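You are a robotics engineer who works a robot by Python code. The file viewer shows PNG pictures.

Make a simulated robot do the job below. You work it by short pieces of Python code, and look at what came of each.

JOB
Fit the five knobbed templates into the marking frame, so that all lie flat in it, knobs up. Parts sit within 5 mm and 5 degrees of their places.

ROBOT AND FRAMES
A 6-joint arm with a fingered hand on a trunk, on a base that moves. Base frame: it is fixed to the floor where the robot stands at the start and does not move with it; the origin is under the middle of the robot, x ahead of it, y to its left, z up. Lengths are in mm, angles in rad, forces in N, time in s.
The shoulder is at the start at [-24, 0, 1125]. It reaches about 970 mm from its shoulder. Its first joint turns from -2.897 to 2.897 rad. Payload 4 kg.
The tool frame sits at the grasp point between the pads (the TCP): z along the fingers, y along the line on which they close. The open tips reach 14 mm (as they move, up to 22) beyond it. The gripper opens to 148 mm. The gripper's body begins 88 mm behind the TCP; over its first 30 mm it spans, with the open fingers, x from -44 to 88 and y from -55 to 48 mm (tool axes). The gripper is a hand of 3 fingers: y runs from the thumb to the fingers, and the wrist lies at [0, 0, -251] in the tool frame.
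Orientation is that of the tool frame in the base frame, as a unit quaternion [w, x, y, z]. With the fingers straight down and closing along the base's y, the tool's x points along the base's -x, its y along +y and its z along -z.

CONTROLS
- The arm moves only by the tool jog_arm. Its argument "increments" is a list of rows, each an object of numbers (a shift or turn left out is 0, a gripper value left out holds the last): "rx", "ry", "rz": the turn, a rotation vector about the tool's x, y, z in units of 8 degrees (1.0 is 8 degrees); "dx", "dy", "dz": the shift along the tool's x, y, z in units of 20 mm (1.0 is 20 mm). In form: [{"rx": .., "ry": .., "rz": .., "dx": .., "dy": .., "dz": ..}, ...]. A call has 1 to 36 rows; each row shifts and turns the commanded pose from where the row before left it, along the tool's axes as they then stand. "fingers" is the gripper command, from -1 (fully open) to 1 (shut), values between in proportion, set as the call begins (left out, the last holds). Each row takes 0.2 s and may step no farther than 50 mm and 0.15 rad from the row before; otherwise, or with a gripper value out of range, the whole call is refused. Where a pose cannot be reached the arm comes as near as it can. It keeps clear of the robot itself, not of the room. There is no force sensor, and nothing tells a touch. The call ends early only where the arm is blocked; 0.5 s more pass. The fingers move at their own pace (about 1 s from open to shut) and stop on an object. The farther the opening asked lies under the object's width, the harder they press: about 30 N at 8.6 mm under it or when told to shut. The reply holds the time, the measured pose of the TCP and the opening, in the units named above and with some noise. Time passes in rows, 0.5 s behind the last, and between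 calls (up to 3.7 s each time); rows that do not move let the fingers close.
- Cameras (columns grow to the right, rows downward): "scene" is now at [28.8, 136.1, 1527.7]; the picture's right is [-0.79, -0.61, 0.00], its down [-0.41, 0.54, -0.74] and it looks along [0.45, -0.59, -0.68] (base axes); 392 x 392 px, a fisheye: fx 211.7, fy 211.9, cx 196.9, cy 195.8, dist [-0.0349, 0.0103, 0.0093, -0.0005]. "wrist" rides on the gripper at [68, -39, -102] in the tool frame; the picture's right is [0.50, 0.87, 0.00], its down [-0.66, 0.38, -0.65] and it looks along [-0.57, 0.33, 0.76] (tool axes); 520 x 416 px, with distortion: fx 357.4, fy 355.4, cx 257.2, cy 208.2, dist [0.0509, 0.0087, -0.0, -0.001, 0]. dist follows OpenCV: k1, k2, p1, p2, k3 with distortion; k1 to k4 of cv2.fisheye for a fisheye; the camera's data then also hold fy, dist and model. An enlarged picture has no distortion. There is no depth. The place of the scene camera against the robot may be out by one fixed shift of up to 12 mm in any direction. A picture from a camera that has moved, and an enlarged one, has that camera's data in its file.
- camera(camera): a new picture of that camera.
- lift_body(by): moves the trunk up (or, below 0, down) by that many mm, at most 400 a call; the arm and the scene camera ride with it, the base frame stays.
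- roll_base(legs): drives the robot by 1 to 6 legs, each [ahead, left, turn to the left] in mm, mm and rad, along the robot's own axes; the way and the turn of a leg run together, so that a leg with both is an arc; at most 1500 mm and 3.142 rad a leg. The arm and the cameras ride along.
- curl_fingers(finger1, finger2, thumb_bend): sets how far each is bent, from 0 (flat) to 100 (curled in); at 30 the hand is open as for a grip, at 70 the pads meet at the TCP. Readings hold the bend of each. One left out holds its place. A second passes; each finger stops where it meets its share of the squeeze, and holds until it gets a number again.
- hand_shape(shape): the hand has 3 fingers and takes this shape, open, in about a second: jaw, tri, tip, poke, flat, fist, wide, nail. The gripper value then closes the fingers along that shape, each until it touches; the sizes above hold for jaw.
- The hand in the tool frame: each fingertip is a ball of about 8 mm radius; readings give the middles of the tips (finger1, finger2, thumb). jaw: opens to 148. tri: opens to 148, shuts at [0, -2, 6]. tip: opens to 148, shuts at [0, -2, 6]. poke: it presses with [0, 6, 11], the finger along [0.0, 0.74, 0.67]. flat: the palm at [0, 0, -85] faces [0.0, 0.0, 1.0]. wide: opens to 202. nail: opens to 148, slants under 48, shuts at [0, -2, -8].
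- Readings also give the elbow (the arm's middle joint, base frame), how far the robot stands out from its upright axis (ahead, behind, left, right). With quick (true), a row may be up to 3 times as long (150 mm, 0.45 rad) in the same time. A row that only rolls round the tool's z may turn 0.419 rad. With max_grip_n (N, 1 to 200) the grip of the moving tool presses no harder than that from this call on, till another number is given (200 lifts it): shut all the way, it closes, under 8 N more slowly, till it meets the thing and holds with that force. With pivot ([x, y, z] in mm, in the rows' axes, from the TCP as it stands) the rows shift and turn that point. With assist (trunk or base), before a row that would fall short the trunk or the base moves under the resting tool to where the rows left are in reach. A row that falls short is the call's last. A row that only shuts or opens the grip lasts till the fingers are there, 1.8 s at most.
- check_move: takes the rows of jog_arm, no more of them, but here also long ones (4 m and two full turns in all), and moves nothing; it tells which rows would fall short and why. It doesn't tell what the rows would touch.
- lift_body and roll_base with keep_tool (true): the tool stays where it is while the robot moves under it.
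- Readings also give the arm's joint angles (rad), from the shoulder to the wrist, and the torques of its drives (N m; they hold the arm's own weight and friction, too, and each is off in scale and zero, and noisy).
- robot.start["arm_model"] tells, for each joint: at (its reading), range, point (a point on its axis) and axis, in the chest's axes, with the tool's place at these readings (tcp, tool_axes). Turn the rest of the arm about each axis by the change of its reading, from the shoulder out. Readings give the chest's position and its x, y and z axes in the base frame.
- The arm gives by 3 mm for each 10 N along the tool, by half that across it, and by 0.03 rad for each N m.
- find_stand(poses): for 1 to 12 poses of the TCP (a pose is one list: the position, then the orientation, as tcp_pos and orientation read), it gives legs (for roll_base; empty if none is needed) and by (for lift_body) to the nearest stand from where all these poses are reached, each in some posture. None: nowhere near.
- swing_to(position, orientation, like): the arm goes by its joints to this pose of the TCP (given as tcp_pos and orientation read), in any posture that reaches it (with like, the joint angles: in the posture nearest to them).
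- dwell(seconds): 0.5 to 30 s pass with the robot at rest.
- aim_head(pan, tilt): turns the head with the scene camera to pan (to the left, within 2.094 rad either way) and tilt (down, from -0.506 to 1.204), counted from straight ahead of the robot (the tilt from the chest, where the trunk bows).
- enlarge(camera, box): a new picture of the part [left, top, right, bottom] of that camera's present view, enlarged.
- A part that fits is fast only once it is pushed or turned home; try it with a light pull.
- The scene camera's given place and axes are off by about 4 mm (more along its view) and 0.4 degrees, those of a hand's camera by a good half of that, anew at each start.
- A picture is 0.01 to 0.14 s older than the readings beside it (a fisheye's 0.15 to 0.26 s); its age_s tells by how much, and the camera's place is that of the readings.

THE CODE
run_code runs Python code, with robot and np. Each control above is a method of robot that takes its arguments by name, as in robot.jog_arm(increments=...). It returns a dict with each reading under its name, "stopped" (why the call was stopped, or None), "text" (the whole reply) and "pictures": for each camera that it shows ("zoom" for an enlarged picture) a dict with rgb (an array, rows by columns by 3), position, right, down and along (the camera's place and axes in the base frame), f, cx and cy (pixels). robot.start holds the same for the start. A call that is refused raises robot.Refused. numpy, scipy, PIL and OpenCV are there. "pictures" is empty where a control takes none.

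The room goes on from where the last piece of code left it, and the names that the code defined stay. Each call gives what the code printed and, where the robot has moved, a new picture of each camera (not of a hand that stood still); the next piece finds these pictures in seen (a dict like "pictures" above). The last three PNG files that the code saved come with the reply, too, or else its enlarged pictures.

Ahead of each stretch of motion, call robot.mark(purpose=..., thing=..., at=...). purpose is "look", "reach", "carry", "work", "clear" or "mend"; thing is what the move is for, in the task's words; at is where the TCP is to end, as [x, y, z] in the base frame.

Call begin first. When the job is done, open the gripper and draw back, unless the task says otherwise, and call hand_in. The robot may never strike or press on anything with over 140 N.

Request:
begin()

```text
The code runs in /workdir/runs/start0.
clock: 0.0
tcp_pos: [256.8, -230.6, 1109.4]
orientation: [0.0, 0.0, 1.0, 0.0]
gripper_width: 147.8
shape: jaw
bend: [30.0, 30.0, 30.0]
fingertips: [[70.8, 40.8, 6.2], [-70.9, 40.9, 6.3], [0.6, -81.8, 6.2]]
joint angles: [0.75, -0.08, 0.0, 2.072, 0.105, 1.056, -2.368]
joint torques: [1.18, -12.5, 0.04, -5.35, -0.12, 0.14, -0.05]
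elbow: [31.9, -3.5, 1496.6]
trunk travel left (down, up): [-275.0, 42.0]
robot x, y, heading: [3.4, -1.4, 0.004]
stands out: [339.0, 278.0, 355.0, 322.0]
chest position: [-55.0, 0.7, 1129.1]
chest axes: [[0.9912, 0.0, -0.1322], [0.0, 1.0, 0.0], [0.1322, 0.0, 0.9912]]
head pan, tilt: [-0.918, 0.742]
at 0 s; pictures: scene, wrist
```

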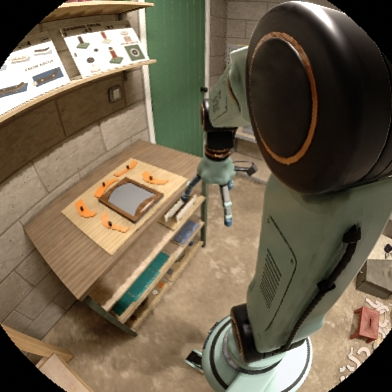

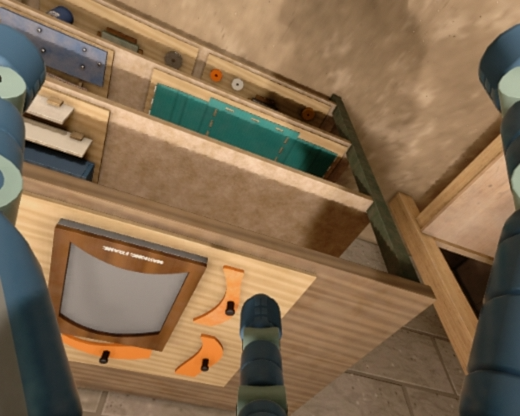

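```python
print(robot.start.keys())
for k,v in robot.start.items():
    if k not in('pictures','text'): print(k,v)
for k,p in robot.start['pictures'].items():
    print(k,{a:b for a,b in p.items() if a!='rgb'})
r=robot.enlarge(camera='scene',box=[55,140,195,280])
print(r['text'])
z=r['pictures']['zoom']; print({a:b for a,b in z.items() if a!='rgb'}, z['rgb'].shape)
```

```text
dict_keys(['stopped', 'text', 'clock', 'tcp_pos', 'orientation', 'gripper_width', 'shape', 'bend', 'fingertips', 'joint angles', 'joint torques', 'elbow', 'trunk travel left (down, up)', 'robot x, y, heading', 'stands out', 'chest position', 'chest axes', 'head pan, tilt', 'pictures', 'arm_model'])
stopped None
clock 0.0
tcp_pos [256.8, -230.6, 1109.4]
orientation [0.0, 0.0, 1.0, 0.0]
gripper_width 147.8
shape jaw
bend [30.0, 30.0, 30.0]
fingertips [[70.8, 40.8, 6.2], [-70.9, 40.9, 6.3], [0.6, -81.8, 6.2]]
joint angles [0.75, -0.08, 0.0, 2.072, 0.105, 1.056, -2.368]
joint torques [1.18, -12.5, 0.04, -5.35, -0.12, 0.14, -0.05]
elbow [31.9, -3.5, 1496.6]
trunk travel left (down, up) [-275.0, 42.0]
robot x, y, heading [3.4, -1.4, 0.004]
stands out [339.0, 278.0, 355.0, 322.0]
chest position [-55.0, 0.7, 1129.1]
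chest axes [[0.9912, 0.0, -0.1322], [0.0, 1.0, 0.0], [0.1322, 0.0, 0.9912]]
head pan, tilt [-0.918, 0.742]
arm_model {'at': [0.75136, -0.08081, 0.0, 2.07101, 0.10385, 1.05645, -2.36911], 'range': [[-2.86234, 2.86234], [-1.46608, 2.05949], [0.0, 0.0], [0.03491, 2.56563], [-2.86234, 2.86234], [-2.00713, 2.00713], [-3.00197, 3.00197]], 'point': [[30.0, 0.0, -167.5], [30.0, 0.0, 0.0], [23.4, 6.2, 112.0], [35.6, -5.2, 376.2], [120.7, -84.8, 365.9], [277.6, -231.3, 270.2], [286.9, -231.3, 200.8]], 'axis': [[0.0, 0.0, -1.0], [0.6826, 0.7308, 0.0], [0.0, 0.0, 0.0], [0.6826, 0.7308, 0.0], [0.6674, -0.6235, -0.4072], [0.7098, 0.698, 0.0947], [0.1323, -0.0001, -0.9912]], 'slides': [False, False, False, False, False, False, False], 'tcp': [310.8, -231.3, 21.8], 'tool_axes': [[-0.9912, -0.0001, -0.1323], [0.0, 1.0, -0.0001], [0.1323, -0.0001, -0.9912]]}
scene {'position': array([  28.8,  136.1, 1527.7]), 'right': array([-0.7944, -0.6074,  0.    ]), 'down': array([-0.4102,  0.5364, -0.7376]), 'along': array([ 0.448 , -0.5859, -0.6752]), 'f': 211.7, 'cx': 196.9, 'cy': 195.8, 'fy': 211.9, 'dist': array([-0.0349,  0.0103,  0.0093, -0.0005]), 'model': 'fisheye', 'age_s': 0.235}
wrist {'position': array([ 189.3, -270.2, 1212.3]), 'right': array([-0.5002,  0.8659,  0.0012]), 'down': array([0.6547, 0.3773, 0.655 ]), 'along': array([ 0.5667,  0.3284, -0.7556]), 'f': 357.4, 'cx': 257.2, 'cy': 208.2, 'fy': 355.4, 'dist': array([ 0.0509,  0.0087, -0.    , -0.001 ,  0.    ]), 'model': 'radial', 'age_s': 0.04}
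2.15 times; it has an f, cx and cy of its own
{'position': array([  28.8,  136.1, 1527.7]), 'right': array([-0.7944, -0.6074,  0.    ]), 'down': array([-0.4102,  0.5364, -0.7376]), 'along': array([ 0.448 , -0.5859, -0.6752]), 'f': 454.7, 'cx': 395.8, 'cy': 153.0, 'age_s': 0.235} (392, 392, 3)
at 0 s; pictures: 002_zoom.png
```

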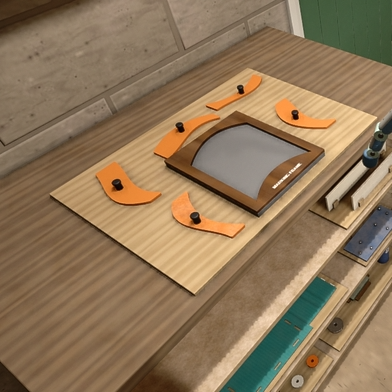

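```python
import cv2, os
from PIL import Image
from scipy.spatial.transform import Rotation as Rot
np.set_printoptions(precision=2,suppress=True,linewidth=160)
def rays(p,uv):
    uv=np.asarray(uv,float).reshape(-1,2)
    K=np.array([[p['f'],0,p['cx']],[0,p.get('fy',p['f']),p['cy']],[0,0,1.]])
    m=p.get('model')
    if m=='fisheye': n=cv2.fisheye.undistortPoints(uv.reshape(-1,1,2),K,np.array(p['dist'],float)).reshape(-1,2)
    elif m=='radial': n=cv2.undistortPoints(uv.reshape(-1,1,2),K,np.array(p['dist'],float)).reshape(-1,2)
    else: n=(uv-[p['cx'],p['cy']])/[p['f'],p.get('fy',p['f'])]
    d=n[:,:1]*np.array(p['right'])+n[:,1:]*np.array(p['down'])+np.array(p['along'])
    return d/np.linalg.norm(d,axis=1,keepdims=True)
def proj(p,X):
    X=np.asarray(X,float).reshape(-1,3)-p['position']
    c=np.c_[X@p['right'],X@p['down'],X@p['along']]
    K=np.array([[p['f'],0,p['cx']],[0,p.get('fy',p['f']),p['cy']],[0,0,1.]])
    m=p.get('model')
    if m=='fisheye': return cv2.fisheye.projectPoints(c.reshape(-1,1,3),np.zeros(3),np.zeros(3),K,np.array(p['dist'],float))[0].reshape(-1,2)
    if m=='radial': return cv2.projectPoints(c.reshape(-1,1,3),np.zeros(3),np.zeros(3),K,np.array(p['dist'],float))[0].reshape(-1,2)
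    return c[:,:2]/c[:,2:]*[p['f'],p.get('fy',p['f'])]+[p['cx'],p['cy']]
def onz(p,uv,z):
    d=rays(p,uv); t=(z-p['position'][2])/d[:,2]
    return p['position']+d*t[:,None]
def tri(obs):
    A=np.zeros((3,3));b=np.zeros(3)
    for p,uv in obs:
        d=rays(p,uv)[0];M=np.eye(3)-np.outer(d,d);A+=M;b+=M@p['position']
    X=np.linalg.solve(A,b)
    return X,[np.linalg.norm(np.cross(X-p['position'],rays(p,uv)[0])) for p,uv in obs]
def save(img,name,s=1):
    im=Image.fromarray(np.asarray(img).astype(np.uint8))
    if s!=1: im=im.resize((int(im.width*s),int(im.height*s)),Image.BICUBIC)
    im.save(name)
P={}
P['s0']=robot.start['pictures']['scene'];P['w0']=robot.start['pictures']['wrist']
P['z0']=z
P['z1']=robot.enlarge(camera='scene',box=[70,175,135,240])['pictures']['zoom']
P['z2']=robot.enlarge(camera='scene',box=[105,150,170,215])['pictures']['zoom']
P['z3']=robot.enlarge(camera='wrist',box=[30,200,290,408])['pictures']['zoom']
save(P['z1']['rgb'],'a.png',2);save(P['z2']['rgb'],'b.png',2);save(P['z3']['rgb'],'c.png',2)
```

```text
at 0 s; pictures: a.png, b.png, c.png
```

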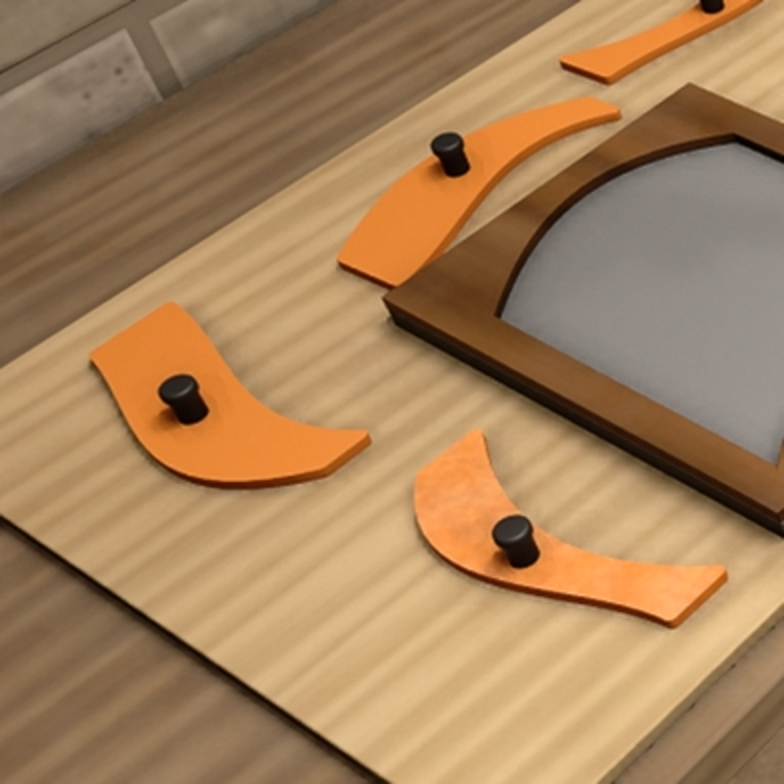

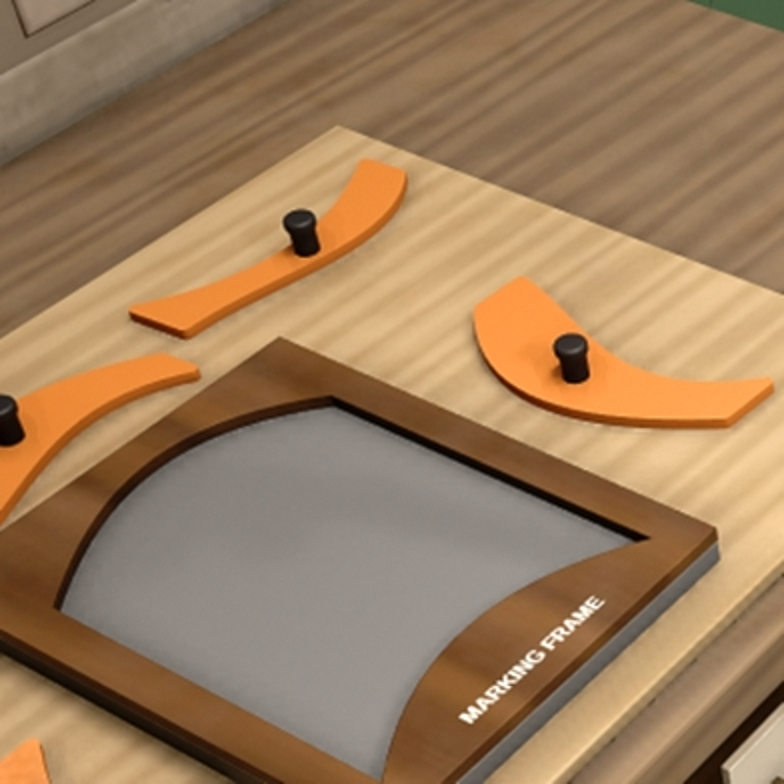

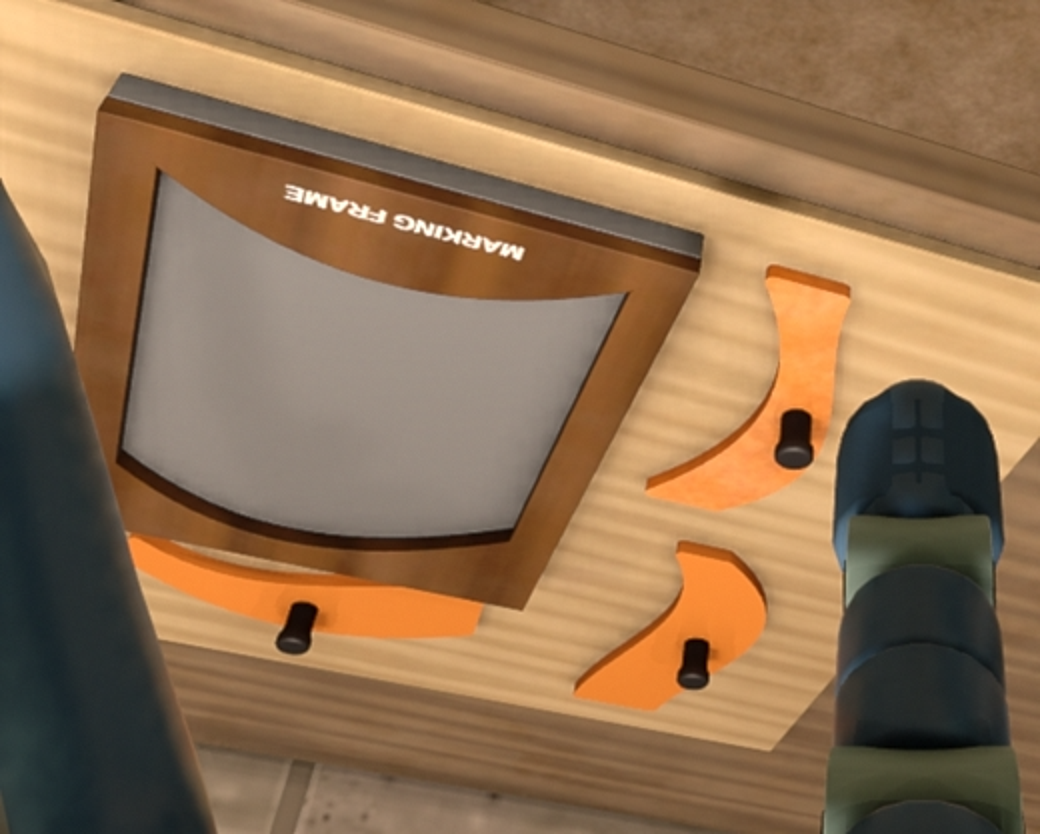

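```python
h=lambda *a:(np.array(a)+.5)/2-.5
pts={
'knobA':[(P['z1'],h(513,531)),(P['z3'],h(794,453))],
'knobB':[(P['z1'],h(178,387)),(P['z3'],h(693,679))],
'knobC':[(P['z1'],h(447,143)),(P['z3'],h(293,642))],
'frame far left':[(P['z1'],h(384,297)),(P['z3'],h(523,609))],
'frame near right':[(P['z2'],h(717,528)),(P['z3'],h(99,110))],
'in near right':[(P['z2'],h(650,539)),(P['z3'],h(158,168))],
'in far right':[(P['z2'],h(333,396)),(P['z3'],h(117,461))],
'in far left':[(P['z1'],h(495,316)),(P['z3'],h(510,541))],
'A tip':[(P['z1'],h(480,429)),(P['z3'],h(646,490))],
'A end':[(P['z1'],h(674,622)),(P['z3'],h(850,296))],
'B':[(P['z1'],h(90,356)),(P['z3'],h(656,709))],
}
for k,o in pts.items(): print(k,*tri(o))
```

```text
knobA [633.61 -62.21 895.5 ] [np.float64(0.0011929038748925479), np.float64(0.0011929038747558116)]
knobB [822.21 -19.1  897.79] [np.float64(0.9580294094509492), np.float64(0.9580294094509427)]
knobC [ 876.2  -191.84  900.16] [np.float64(1.9378649514491273), np.float64(1.9378649514491402)]
frame far left [ 805.5  -109.8   894.61] [np.float64(1.1996153249978148), np.float64(1.1996153249977615)]
frame near right [ 569.28 -327.8   900.84] [np.float64(0.4755421151289793), np.float64(0.47554211512886446)]
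in near right [ 588.46 -307.55  898.9 ] [np.float64(0.3135088391670276), np.float64(0.3135088391671262)]
in far right [ 767.88 -288.21  898.15] [np.float64(1.710214461512096), np.float64(1.7102144615120995)]
in far left [ 753.12 -134.5   894.46] [np.float64(0.7545248900742004), np.float64(0.7545248900740721)]
A tip [711.09 -93.13 880.12] [np.float64(0.48864512466576343), np.float64(0.48864512466561505)]
A end [556.39 -79.53 878.58] [np.float64(1.074000271835807), np.float64(1.0740002718358235)]
B [895.16  -8.45 881.24] [np.float64(1.132591219443696), np.float64(1.1325912194435026)]
at 0 s; pictures: none, as the robot has not moved
```

```python
def ortho(p,z,x0=480,x1=1000,y0=-560,y1=60,s=1.5):
    # image: up = +x, left = +y
    xs=x1-np.arange(int((x1-x0)*s))/s; ys=y1-np.arange(int((y1-y0)*s))/s
    X,Y=np.meshgrid(xs,ys,indexing='ij')
    uv=proj(p,np.c_[X.ravel(),Y.ravel(),np.full(X.size,z)]).reshape(X.shape+(2,)).astype(np.float32)
    return cv2.remap(p['rgb'],uv[...,0],uv[...,1],cv2.INTER_CUBIC)
def grid(img,x0=480,x1=1000,y0=-560,y1=60,s=1.5,step=50):
    img=img.copy()
    for x in range(int(np.ceil(x0/step))*step,x1,step):
        r=int(round((x1-x)*s)); cv2.line(img,(0,r),(12,r),(0,0,255),1); cv2.putText(img,str(x),(14,r+4),0,0.4,(0,0,255),1)
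    for y in range(int(np.ceil(y0/step))*step,y1,step):
        c=int(round((y1-y)*s)); cv2.line(img,(c,0),(c,12),(0,0,255),1); cv2.putText(img,str(y),(c-15,25),0,0.4,(0,0,255),1)
    return img
a=ortho(P['z0'],880);b=ortho(P['z1'],880);c=ortho(P['z2'],880)
m=a.copy();m[b.sum(2)>0]=b[b.sum(2)>0];m[c.sum(2)>0]=c[c.sum(2)>0]
save(grid(m),'a.png')
save(grid(ortho(P['z3'],880)),'b.png')
```

```text
at 0 s; pictures: a.png, b.png
```

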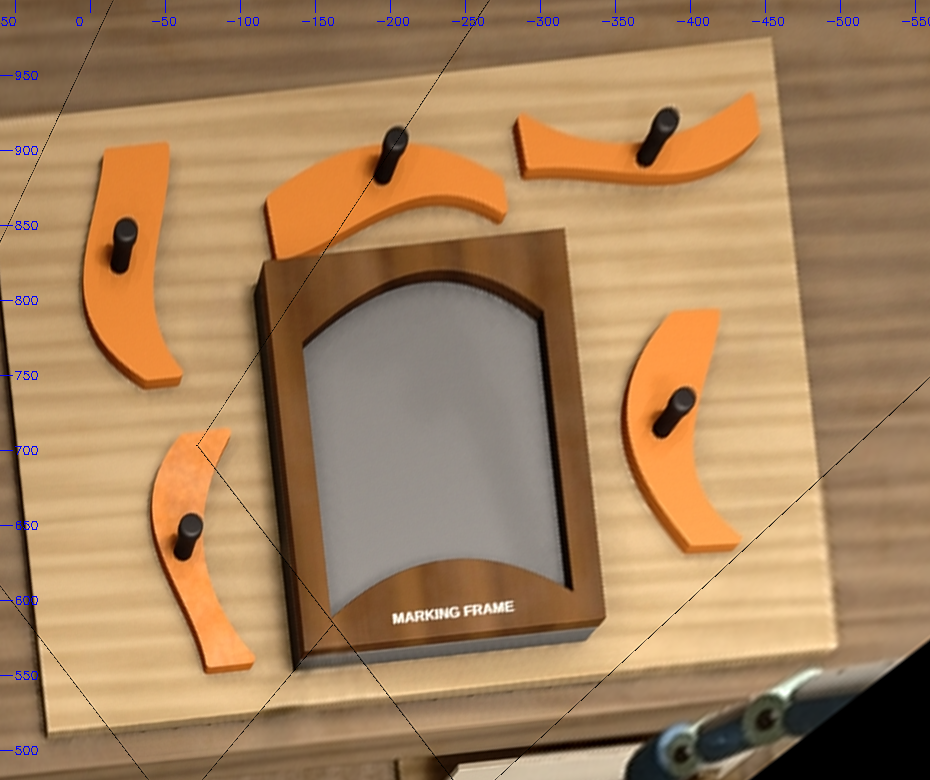

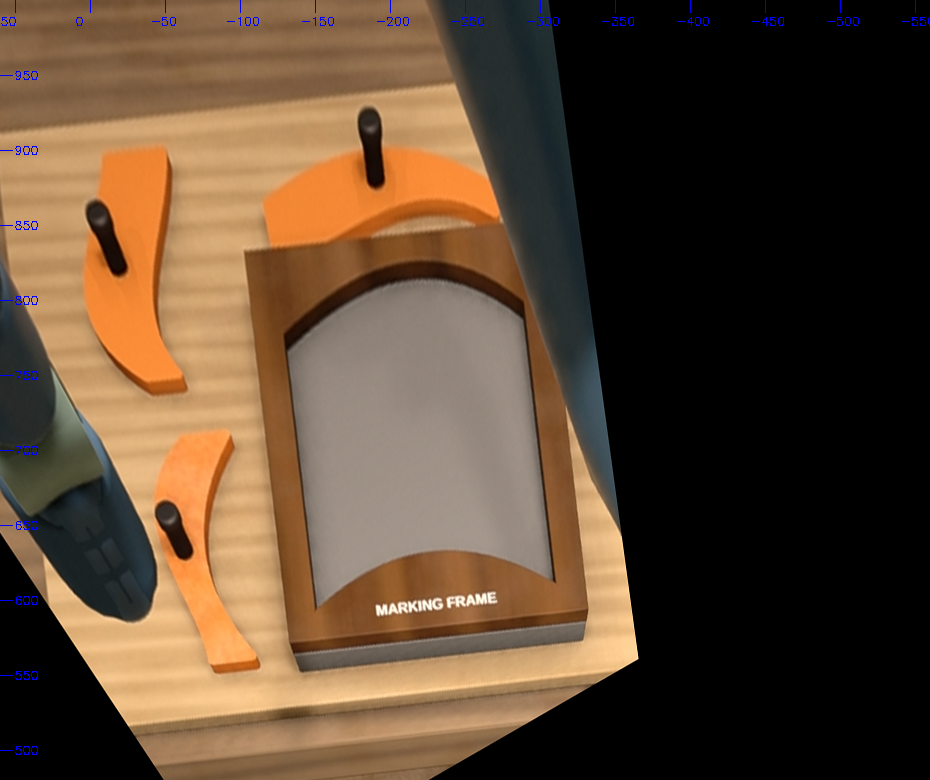

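```python
K0={'A':(631,-64),'B':(824,-20),'C':(880,-193),'D':(895,-370),'E':(714,-382),'F':(690,-220)}
def zoom_at(cam,p,X,half,aspect=1.0):
    u,v=proj(p,X)[0]
    H,W=p['rgb'].shape[:2]
    hw=half*W/H; 
    u=np.clip(u,hw,W-hw);v=np.clip(v,half,H-half)
    return robot.enlarge(camera=cam,box=[float(u-hw),float(v-half),float(u+hw),float(v+half)])['pictures']['zoom']
Z={}
tiles=[]
for k,(x,y) in K0.items():
    Z[k]=zoom_at('scene',P['s0'],[x,y,880],32.5)
    zz=896 if k=='F' else 880
    o=ortho(Z[k],zz,x-120,x+120,y-120,y+120,2)
    tiles.append(o)
save(np.vstack([np.hstack(tiles[:3]),np.hstack(tiles[3:])]),'a.png')
print(Z['A']['f'])
```

```text
982.5
at 0 s; pictures: a.png
```

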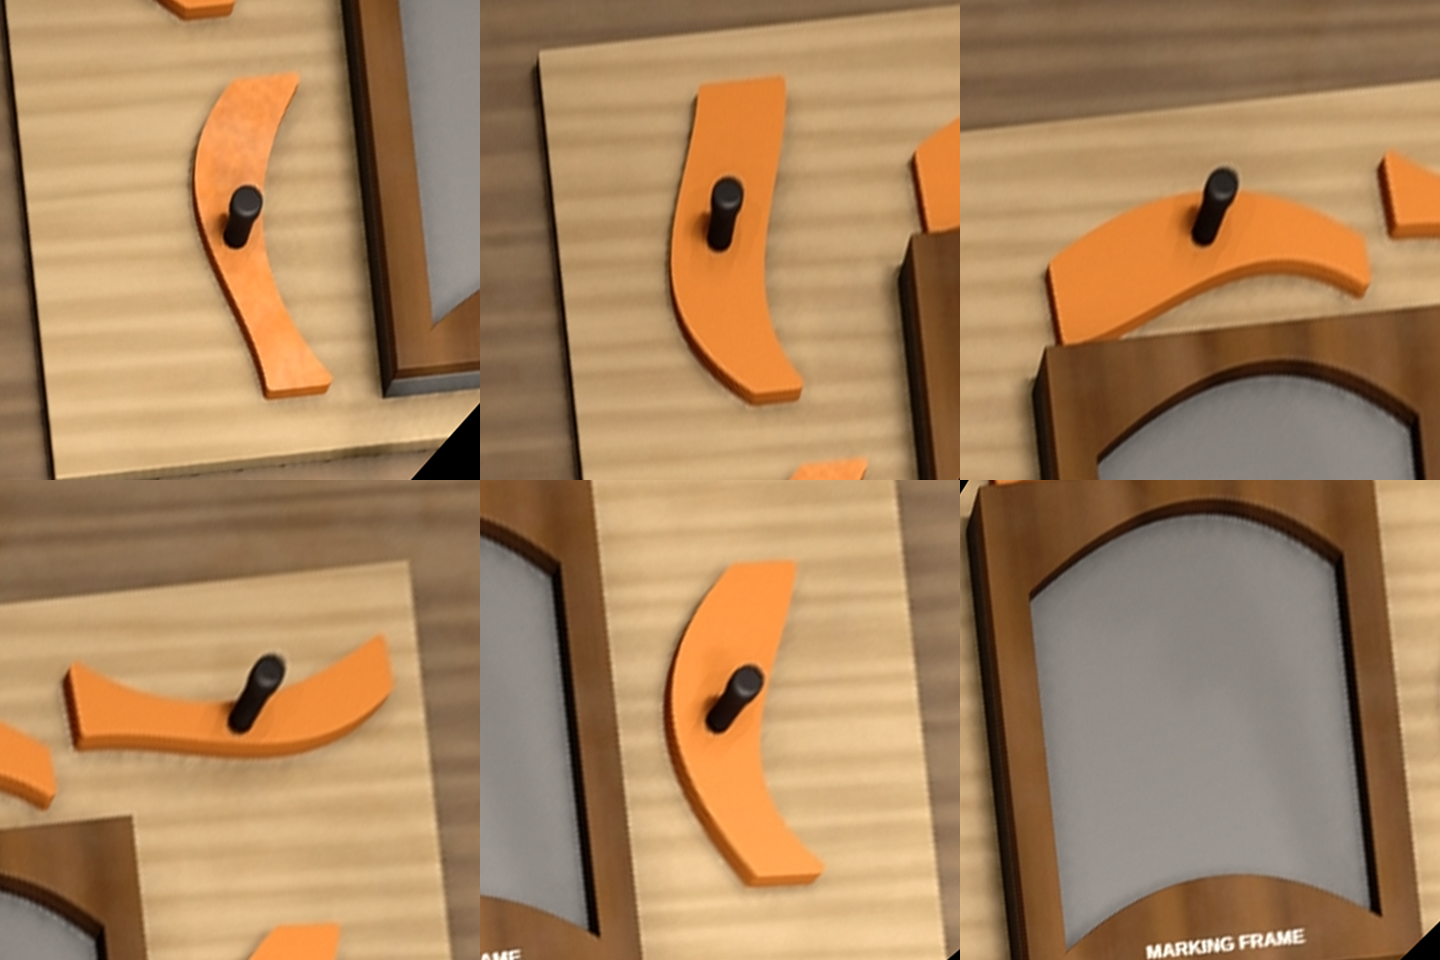

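```python
import matplotlib; matplotlib.use('Agg')
```

```text
Traceback (most recent call last):
  File "code6", line 2, in <module>
    import matplotlib; matplotlib.use('Agg')
    ^^^^^^^^^^^^^^^^^
ModuleNotFoundError: No module named 'matplotlib'
at 0 s; pictures: none, as the robot has not moved
```

```python
for k,t in zip(K0,tiles):
    print(k)
t=tiles[0]
for name,(c,r) in dict(top=(240,140),top2=(300,365),side=(300,390),board=(120,200),frame=(380,150)).items(): print(name,t[r,c])
t=tiles[1]
for name,(c,r) in dict(top=(260,130),side=(295,397),side2=(200,320),board=(120,200),nearknob=(230,262)).items(): print(name,t[r,c])
def orange(img):
    f=img.astype(float)+1
    return (f[...,0]-f[...,1])/(f[...,0])
save(np.clip(np.vstack([np.hstack([orange(t) for t in tiles[:3]]),np.hstack([orange(t) for t in tiles[3:]])])*400,0,255),'a.png')
```

```text
A
B
C
D
E
F
top [251 165  99]
top2 [255 176 105]
side [178  93  25]
board [222 187 137]
frame [129  85  48]
top [225 129  51]
side [163  83  23]
side2 [63  9  0]
board [187 152 107]
nearknob [213 120  46]
at 0 s; pictures: a.png
```

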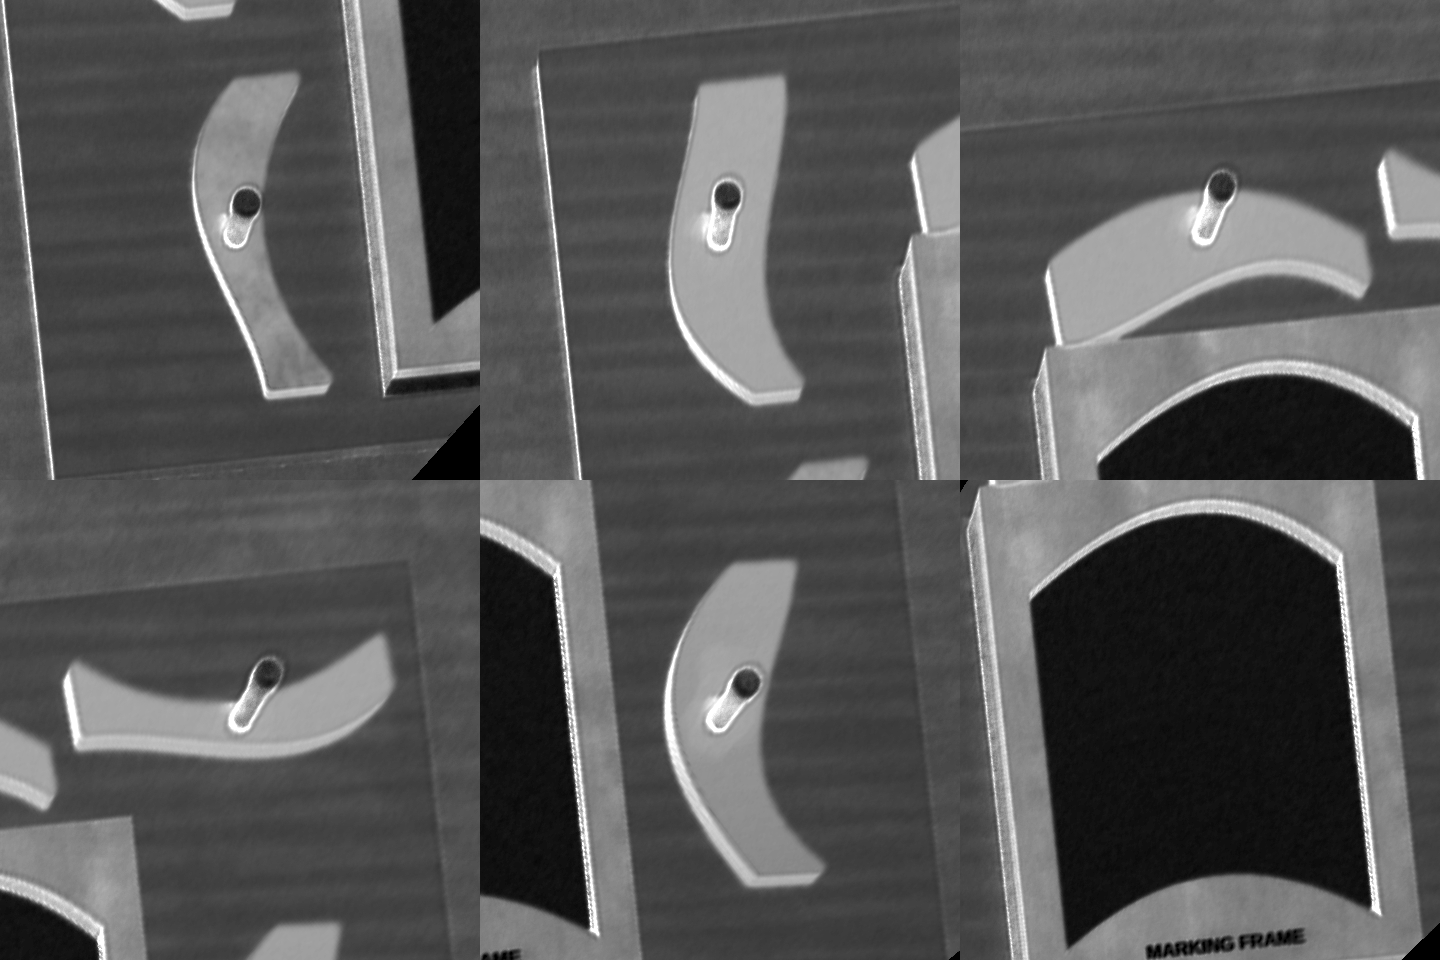

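```python
from scipy import ndimage as ndi
from scipy.optimize import least_squares
CT={}
vis=[]
for k,t in zip('ABCDE',tiles):
    x,y=K0[k]
    tb=cv2.GaussianBlur(t,(0,0),0.7)
    o=orange(tb); m=(o>0.285)&(o<0.465)&(tb[...,0]>185)
    m=ndi.binary_opening(m,iterations=2)
    lab,n=ndi.label(m)
    best=[i for i in range(1,n+1) if (lab==i).sum()>800 and np.hypot(*(np.array(ndi.center_of_mass(lab==i))-240))<110]
    m=np.isin(lab,best)
    cs,_=cv2.findContours(m.astype(np.uint8),cv2.RETR_EXTERNAL,cv2.CHAIN_APPROX_NONE)
    c=np.vstack([c[:,0] for c in cs])
    dark=ndi.binary_dilation(ndi.binary_opening(tb.max(2)<80,iterations=3),iterations=9)
    c=c[~dark[c[:,1],c[:,0]]]
    v=t.copy(); v[c[:,1],c[:,0]]=(0,0,255); vis.append(v)
    CT[k]=np.c_[x+120-c[:,1]/2,y+120-c[:,0]/2]
vis.append(tiles[5])
save(np.vstack([np.hstack(vis[:3]),np.hstack(vis[3:])]),'a.png')
```

```text
at 0 s; pictures: a.png
```

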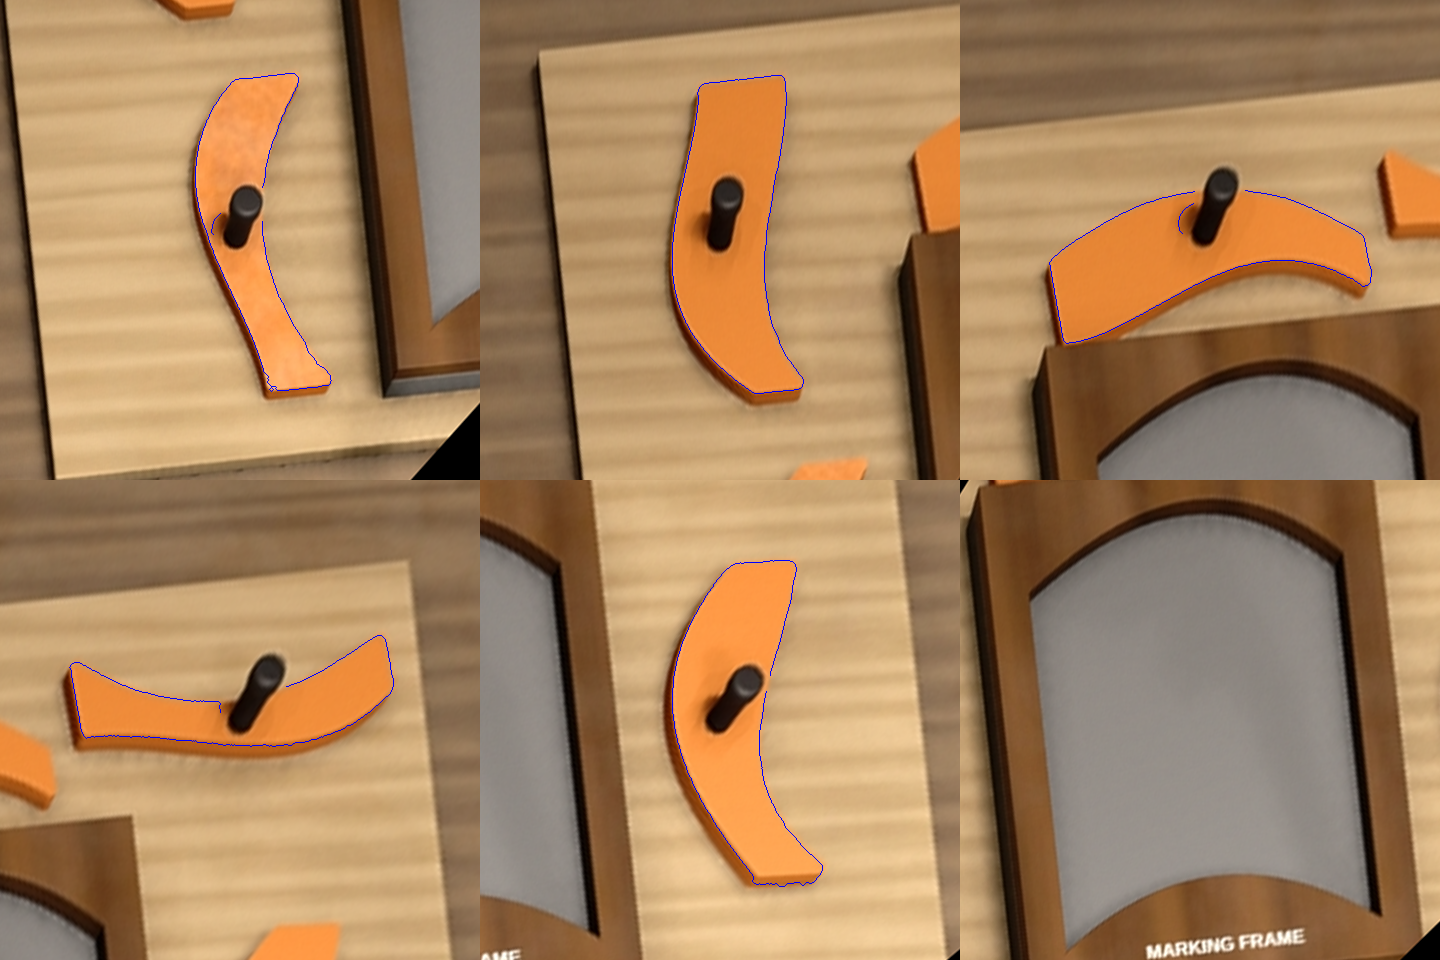

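```python
def R2(t): return np.array([[np.cos(t),-np.sin(t)],[np.sin(t),np.cos(t)]])
th0=dict(A=96,B=96.5,C=9.5,D=189.5,E=93)
SH={}
from numpy.polynomial import chebyshev as Ch
def robfit(u,v,deg):
    w=np.ones_like(u)
    for i in range(10):
        c=Ch.chebfit(u/78,v,deg,w=w); r=v-Ch.chebval(u/78,c); w=1/np.sqrt(1+(r/0.4)**2)**1.5
    return c
for k in 'ABCDE':
    th=np.radians(th0[k]); c0=np.array(K0[k],float)
    for it in range(4):
        q=(CT[k]-c0)@R2(th)  # (v,u)
        umin,umax=np.percentile(q[:,1],[2,98])
        sl=[];ee=[]
        for e in (umin,umax):
            s=q[abs(q[:,1]-e)<2.0]; lo,hi=np.percentile(s[:,0],[15,85]); s=s[(s[:,0]>lo)&(s[:,0]<hi)]
            pf=np.polyfit(s[:,0],s[:,1],1); sl.append(pf[0]); ee.append(s[:,1].mean())
        th+=np.mean(sl); c0=c0+R2(th)@[0,np.mean(ee)]
    q=(CT[k]-c0)@R2(th); L=ee[1]-ee[0]
    s=q[abs(q[:,1])<L/2-3]
    mid=Ch.chebval(s[:,1]/78,Ch.chebfit(s[:,1]/78,s[:,0],4))
    up=s[s[:,0]>mid];lo=s[s[:,0]<mid]
    SH[k]=dict(th=th,c=c0,L=L,up=robfit(up[:,1],up[:,0],6),lo=robfit(lo[:,1],lo[:,0],6))
    print(k,np.degrees(th),np.degrees(sl),c0,L,'\n  lo',SH[k]['lo'],'\n  up',SH[k]['up'])
# frame
t=tiles[5]; tb=cv2.GaussianBlur(t,(0,0),0.7); m=orange(tb)<0.2; m=ndi.binary_opening(m,iterations=2);lab,n=ndi.label(m); m=lab==lab[240,240]
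c=max(cv2.findContours(m.astype(np.uint8),cv2.RETR_EXTERNAL,cv2.CHAIN_APPROX_NONE)[0],key=len)[:,0]
c=np.c_[690+120-c[:,1]/2,-220+120-c[:,0]/2]
thF=np.radians(5.6)
q=(c-[690,-220])@R2(thF); umax=np.percentile(q[:,1],95);umin=np.percentile(q[:,1],5); print(umin,umax)
s=q[(abs(q[:,1]-umax)<2.5)&(abs(q[:,0]+20)<60)]; print('left slope',np.degrees(np.polyfit(s[:,0],s[:,1],1)[0]))
q[:,1]-=umax-79
s=q[(abs(q[:,1])<72)&(q[:,0]<0)]; Flo=robfit(s[:,1],s[:,0],6)
s=q[(abs(q[:,1])<70)&(q[:,0]>0)]; Fup=robfit(s[:,1]-2,s[:,0]+6,6)
print(Flo,Fup)
U=np.linspace(-72,72,49)/78
ups={'F':Flo,**{k:SH[k]['up'] for k in SH}}; los={**{k:SH[k]['lo'] for k in SH},'F':Fup}
print('     ',list(los))
for a in ups: print(a,np.array([np.std(Ch.chebval(U,ups[a])-Ch.chebval(U,los[b])) for b in los]))
```

```text
A 96.17754262071699 [ 0.47 -0.47] [632.66 -63.82] 157.15910641492795 
  lo [-25.93   0.2  -14.29   0.14   0.25  -0.05   0.11] 
  up [  5.16  -5.69 -10.73   4.51  -0.28  -0.08  -0.1 ]
B 96.10800178592258 [ 0.32 -0.32] [824.4  -19.96] 157.08479529955866 
  lo [-31.14   5.88  -7.79  -3.94   0.13  -0.08   0.02] 
  up [ 10.42  -0.69 -13.44  -4.79   0.17   0.02   0.08]
C 11.118461628017458 [ 0.93 -0.93] [ 880.38 -194.96] 157.20265830776074 
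  lo [-29.78  -2.68 -10.51   5.03   0.14   0.06   0.04] 
  up [ 10.38   8.08 -14.18   1.18   0.14   0.06   0.21]
D 190.2996133502987 [-0.12  0.12] [ 894.96 -369.8 ] 157.78156217103165 
  lo [-24.77   6.64 -14.16   1.23   0.09   0.25   0.13] 
  up [ 4.67  5.76 -8.13 -3.8  -0.08  0.04 -0.01]
E 92.68126642982402 [ 1.29 -1.29] [ 711.52 -382.12] 161.55736280930105 
  lo [-34.1   -1.79 -13.86  -4.5    0.2    0.16   0.04] 
  up [  6.12  -5.27 -16.65   1.36   0.2   -0.03   0.01]
-75.69503443993457 78.71070057517679
left slope 0.4650353467918892
[-92.33  -1.42 -14.33  -0.16   0.05   0.02   0.  ] [ 90.95  -1.77 -17.44   1.26   0.15  -0.07   0.09]
      ['A', 'B', 'C', 'D', 'E', 'F']
F [0.77 6.96 4.53 3.74 2.92 2.05]
A [ 6.12 11.22  1.4   8.66  8.12  5.53]
B [3.17 4.41 7.73 3.14 0.8  5.09]
C [3.82 4.41 8.16 0.84 3.98 5.65]
D [6.31 0.19 9.93 4.52 4.97 8.62]
E [ 3.8  10.14  3.75  6.65  5.75  2.  ]
at 0 s; pictures: none, as the robot has not moved
```

```python
def Rtool(psi):
    # fingers down; psi (deg) = yaw from the start orientation
    return Rot.from_euler('z',psi,degrees=True).as_matrix()@np.diag([-1.,1,-1])
def quat(Rm):
    q=Rot.from_matrix(Rm).as_quat(); return [float(q[3]),float(q[0]),float(q[1]),float(q[2])]
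def Rq(q): return Rot.from_quat([q[1],q[2],q[3],q[0]]).as_matrix()
def pose(x,y,z,psi): return [float(x),float(y),float(z)]+quat(Rtool(psi))
poses=[]
for k in 'ACDBE':
    psi=np.degrees(SH[k]['th'])-30
    poses+= [pose(*K0[k],885,psi),pose(*K0[k],960,psi)]
poses+=[pose(630,-230,900,-24.5),pose(790,-215,900,-24.5)]
r=robot.find_stand(poses=poses); print(r['text'])
print(onz(P['s0'],[(186,360),(204,360),(260,318),(311,360)],60))
print(onz(P['s0'],[(78,300),(205,200)],872), onz(P['s0'],[(133,334),(204,246)],0))
zz=robot.enlarge(camera='scene',box=[60,170,282,392])['pictures']['zoom'];save(zz['rgb'],'a.png',2)
```

```text
legs: [[225.0, -300.0, 0.0], [0.0, 0.0, 1.571]]
by: 0.0
[[ 120.9   129.48   60.  ]
 [  30.5    59.65   60.  ]
 [-113.86 -402.5    60.  ]
 [-619.7  -295.15   60.  ]]
[[ 466.64  240.62  872.  ]
 [ 417.99 -432.8   872.  ]] [[ 525.    228.26    0.  ]
 [ 604.12 -717.28    0.  ]]
at 0 s; pictures: scene, wrist, a.png
```

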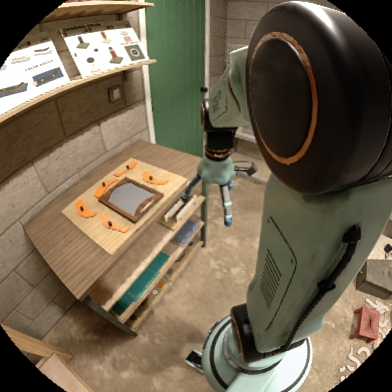

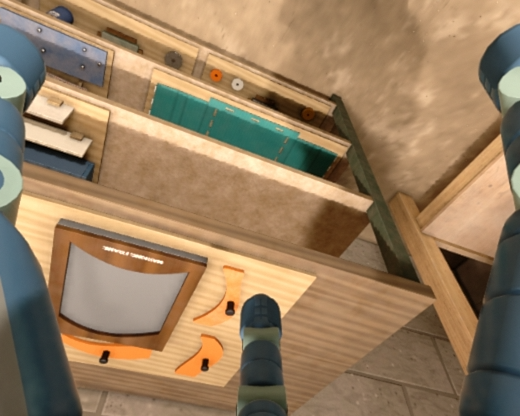

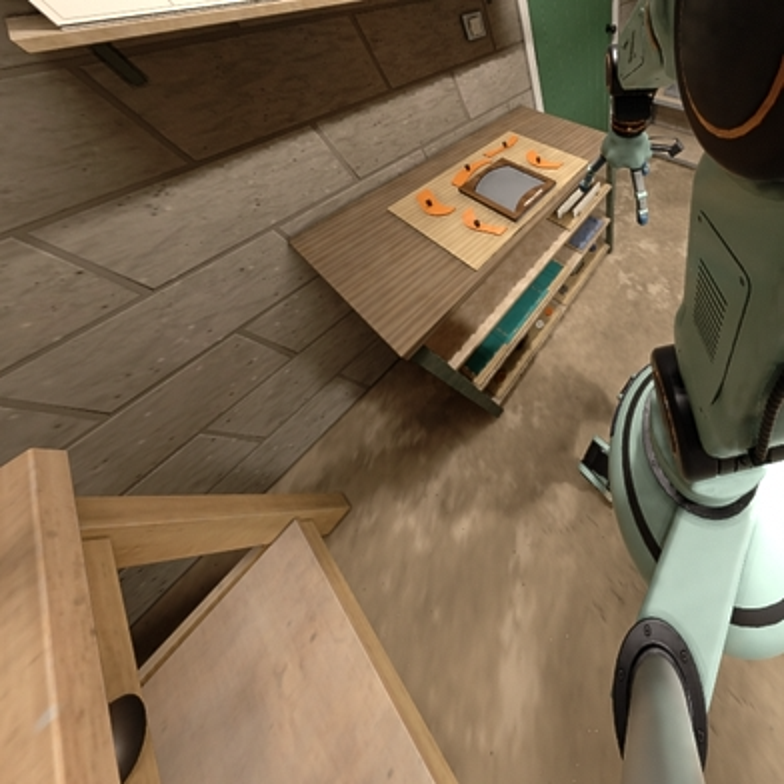

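```python
P['z4']=robot.enlarge(camera='scene',box=[0,0,200,200])['pictures']['zoom'];save(P['z4']['rgb'],'a.png',2)
P['z5']=robot.enlarge(camera='scene',box=[150,262,280,392])['pictures']['zoom'];save(P['z5']['rgb'],'b.png',2)
print(onz(zz,[h(290,240),h(523,106),h(403,357)],872))
print(onz(zz,[h(498,414),h(610,252),h(582,470),h(612,505)],0))
```

```text
[[1021.26  291.78  872.  ]
 [1118.17 -653.54  872.  ]
 [ 465.92  237.22  872.  ]]
[[ 507.2   228.63    0.  ]
 [ 602.25 -713.69    0.  ]
 [ 115.43  138.99    0.  ]
 [ -26.75  140.79    0.  ]]
at 0 s; pictures: a.png, b.png
```

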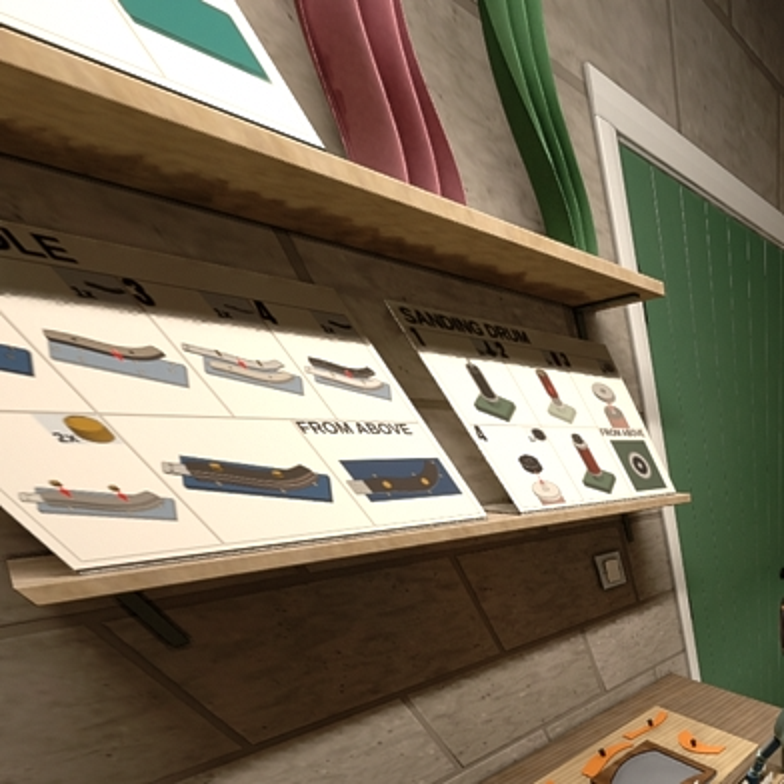

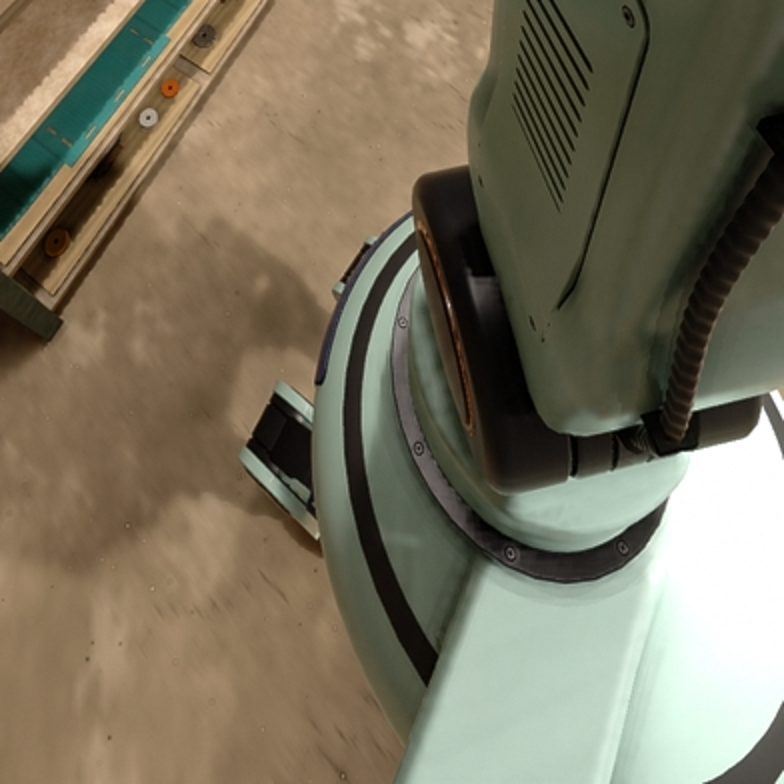

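```python
p=P['z4']
n=np.array([np.cos(np.radians(5.8)),np.sin(np.radians(5.8)),0])
for off in (0,20,40):
    w0=np.array([1021+off,292,0])
    d=rays(p,h(8,560))[0]; t=((w0-p['position'])@n)/(d@n); X=p['position']+t*d
    print('back corner',X,'front',onz(p,[h(20,590),h(690,495)],X[2]))
    d=rays(p,h(625,530))[0]; t=((w0-p['position'])@n)/(d@n); print(' bracket',p['position']+t*d)
AM=robot.start['arm_model']
at=np.array(AM['at']);pt=np.array(AM['point']);ax=np.array(AM['axis']);rng=np.array(AM['range'])
def fk_chest(q):
    Rm=np.eye(3);t=np.zeros(3);pts=[]
    for i in range(7):
        pts.append(Rm@pt[i]+t)
        if i==2: continue
        Ri=Rot.from_rotvec(ax[i]/np.linalg.norm(ax[i])*(q[i]-at[i])).as_matrix()
        t=t+Rm@(pt[i]-Ri@pt[i]);Rm=Rm@Ri
    return Rm@np.array(AM['tcp'])+t,Rm@np.array(AM['tool_axes']).T,pts
cp0=np.array(robot.start['chest position']);cR0=np.array(robot.start['chest axes']).T
p_,R_,pts=fk_chest(at);print(cp0+cR0@p_,'\n',cR0@R_,[cp0+cR0@a for a in pts])
def ik(X,Rm,cp,cR,q0):
    idx=[0,1,3,4,5,6]
    def f(v):
        q=np.zeros(7);q[idx]=v;p_,R_,_=fk_chest(q)
        return np.r_[cp+cR@p_-X,200*Rot.from_matrix((cR@R_)@Rm.T).as_rotvec()]
    lo=rng[idx,0].copy();hi=rng[idx,1].copy();lo[-1]=-9;hi[-1]=9
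    s=least_squares(f,np.clip(np.array(q0)[idx],lo+1e-3,hi-1e-3),bounds=(lo,hi))
    q=np.zeros(7);q[idx]=s.x;return q,np.linalg.norm(s.fun)
def chest_at(bx,by,hd):
    Rz=Rot.from_euler('z',hd).as_matrix()
    return np.array([bx,by,0])+Rz@(cp0-[3.4,-1.4,0]),Rz@cR0
tg=[(k,*K0[k],np.degrees(SH[k]['th'])-30-(360 if k=='D' else 0)) for k in 'ACDBE']+[('near',630,-230,-24.5),('far',790,-215,-24.5)]
for b in [(225,-300,0),(260,-260,0.1),(280,-260,0.1)]:
    cp,cR=chest_at(*b);print(b)
    for k,x,y,psi in tg:
        q,e=ik(np.array([x,y,885.]),Rtool(psi),cp,cR,[0,0.8,0,1,0,1.3,-1.62-np.radians(psi)])
        print('  ',k,q,round(e,1))
```

```text
back corner [1020.48  297.09 1428.21] front [[ 797.44  272.25 1428.21]
 [ 923.2  -674.18 1428.21]]
 bracket [1109.67 -580.94 1345.74]
back corner [1040.16  300.29 1426.24] front [[ 812.69  274.95 1426.24]
 [ 940.94 -690.25 1426.24]]
 bracket [1131.11 -595.16 1342.13]
back corner [1059.83  303.48 1424.27] front [[ 827.94  277.65 1424.27]
 [ 958.69 -706.33 1424.27]]
 bracket [1152.56 -609.39 1338.52]
[ 255.95 -230.6  1109.62] 
 [[-1. -0.  0.]
 [-0.  1. -0.]
 [-0. -0. -1.]] [array([-47.41,   0.7 , 959.11]), array([ -25.26,    0.7 , 1125.13]), array([ -17.  ,    6.9 , 1237.02]), array([  30.02,   -4.5 , 1497.28]), array([ 113.01,  -84.1 , 1475.82]), array([ 255.88, -230.6 , 1360.22]), array([ 255.92, -230.6 , 1290.2 ])]
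(225, -300, 0)
   A [-0.5   0.55  0.    1.85 -0.11  0.62 -2.14] 0.0
   C [-0.15  1.04  0.    0.81 -0.02  1.16 -1.08] 0.0
   D [0.1  1.09 0.   0.7  0.01 1.22 1.81] 0.0
   B [-0.42  1.02  0.    0.86 -0.06  1.14 -2.28] 0.0
   E [ 0.16  0.6   0.    1.73  0.03  0.68 -2.85] 0.0
   near [-0.16  0.45  0.    2.05 -0.04  0.51 -0.95] 0.0
   far [-0.14  0.75  0.    1.4  -0.02  0.86 -0.99] 0.0
(260, -260, 0.1)
   A [-0.36  0.46  0.    2.03 -0.09  0.53 -2.19] 0.0
   C [-0.    0.89  0.    1.11 -0.    1.01 -1.14] 0.0
   D [0.27 0.96 0.   0.97 0.04 1.08 1.73] 0.0
   B [-0.29  0.86  0.    1.19 -0.05  0.97 -2.31] 0.0
   E [ 0.35  0.55  0.    1.84  0.08  0.63 -2.97] 0.0
   near [ 0.02  0.38  0.    2.18  0.01  0.44 -1.07] 0.0
   far [ 0.02  0.67  0.    1.58  0.    0.76 -1.06] 0.0
(280, -260, 0.1)
   A [-0.38  0.44  0.    2.09 -0.1   0.49 -2.16] 0.0
   C [-0.01  0.83  0.    1.23 -0.    0.95 -1.13] 0.0
   D [0.27 0.9  0.   1.1  0.04 1.01 1.72] 0.0
   B [-0.3   0.81  0.    1.29 -0.05  0.92 -2.3 ] 0.0
   E [ 0.36  0.52  0.    1.91  0.08  0.59 -2.99] 0.0
   near [ 0.02  0.35  0.    2.25  0.01  0.41 -1.07] 0.0
   far [ 0.02  0.62  0.    1.67  0.    0.72 -1.06] 0.0
at 0 s; pictures: none, as the robot has not moved
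```

```python
robot.mark(purpose='reach',thing='knobbed templates',at=[492,-530,1109])
r=robot.roll_base(legs=[[232,-300,0]]);print(r['text'])
r=robot.aim_head(pan=-0.25,tilt=0.85);print(r['text'])
```

```text
clock: 3.1
tcp_pos: [491.6, -533.4, 1108.8]
orientation: [-0.001, -0.002, 1.0, 0.001]
gripper_width: 147.8
shape: jaw
bend: [30.0, 30.0, 30.0]
fingertips: [[70.8, 40.8, 6.2], [-70.9, 40.9, 6.3], [0.6, -81.8, 6.2]]
joint angles: [0.752, -0.08, 0.0, 2.07, 0.105, 1.058, -2.368]
joint torques: [0.58, -12.76, 0.03, -5.28, -0.18, 0.18, -0.05]
elbow: [263.2, -307.3, 1500.5]
trunk travel left (down, up): [-275.0, 42.0]
robot x, y, heading: [231.3, -300.9, 0.006]
stands out: [340.0, 277.0, 354.0, 323.0]
chest position: [181.6, -302.9, 1131.1]
chest axes: [[0.9911, 0.0034, -0.1329], [-0.0034, 1.0, 0.0006], [0.1329, -0.0001, 0.9911]]
head pan, tilt: [-0.918, 0.742]
clock: 4.5
tcp_pos: [491.5, -531.8, 1109.5]
orientation: [-0.001, -0.002, 1.0, 0.0]
gripper_width: 147.8
shape: jaw
bend: [30.0, 30.0, 30.0]
fingertips: [[70.8, 40.8, 6.2], [-70.9, 40.9, 6.3], [0.6, -81.8, 6.2]]
joint angles: [0.75, -0.08, 0.0, 2.072, 0.105, 1.056, -2.368]
joint torques: [1.27, -12.26, -0.21, -5.38, -0.15, 0.11, -0.09]
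elbow: [260.8, -305.3, 1495.3]
trunk travel left (down, up): [-275.0, 42.0]
robot x, y, heading: [230.9, -300.6, 0.006]
stands out: [339.0, 278.0, 351.0, 322.0]
chest position: [179.7, -301.4, 1129.0]
chest axes: [[0.9912, 0.0032, -0.1322], [-0.0033, 1.0, 0.0], [0.1322, 0.0004, 0.9912]]
head pan, tilt: [-0.251, 0.85]
at 5 s; pictures: scene, wrist
```

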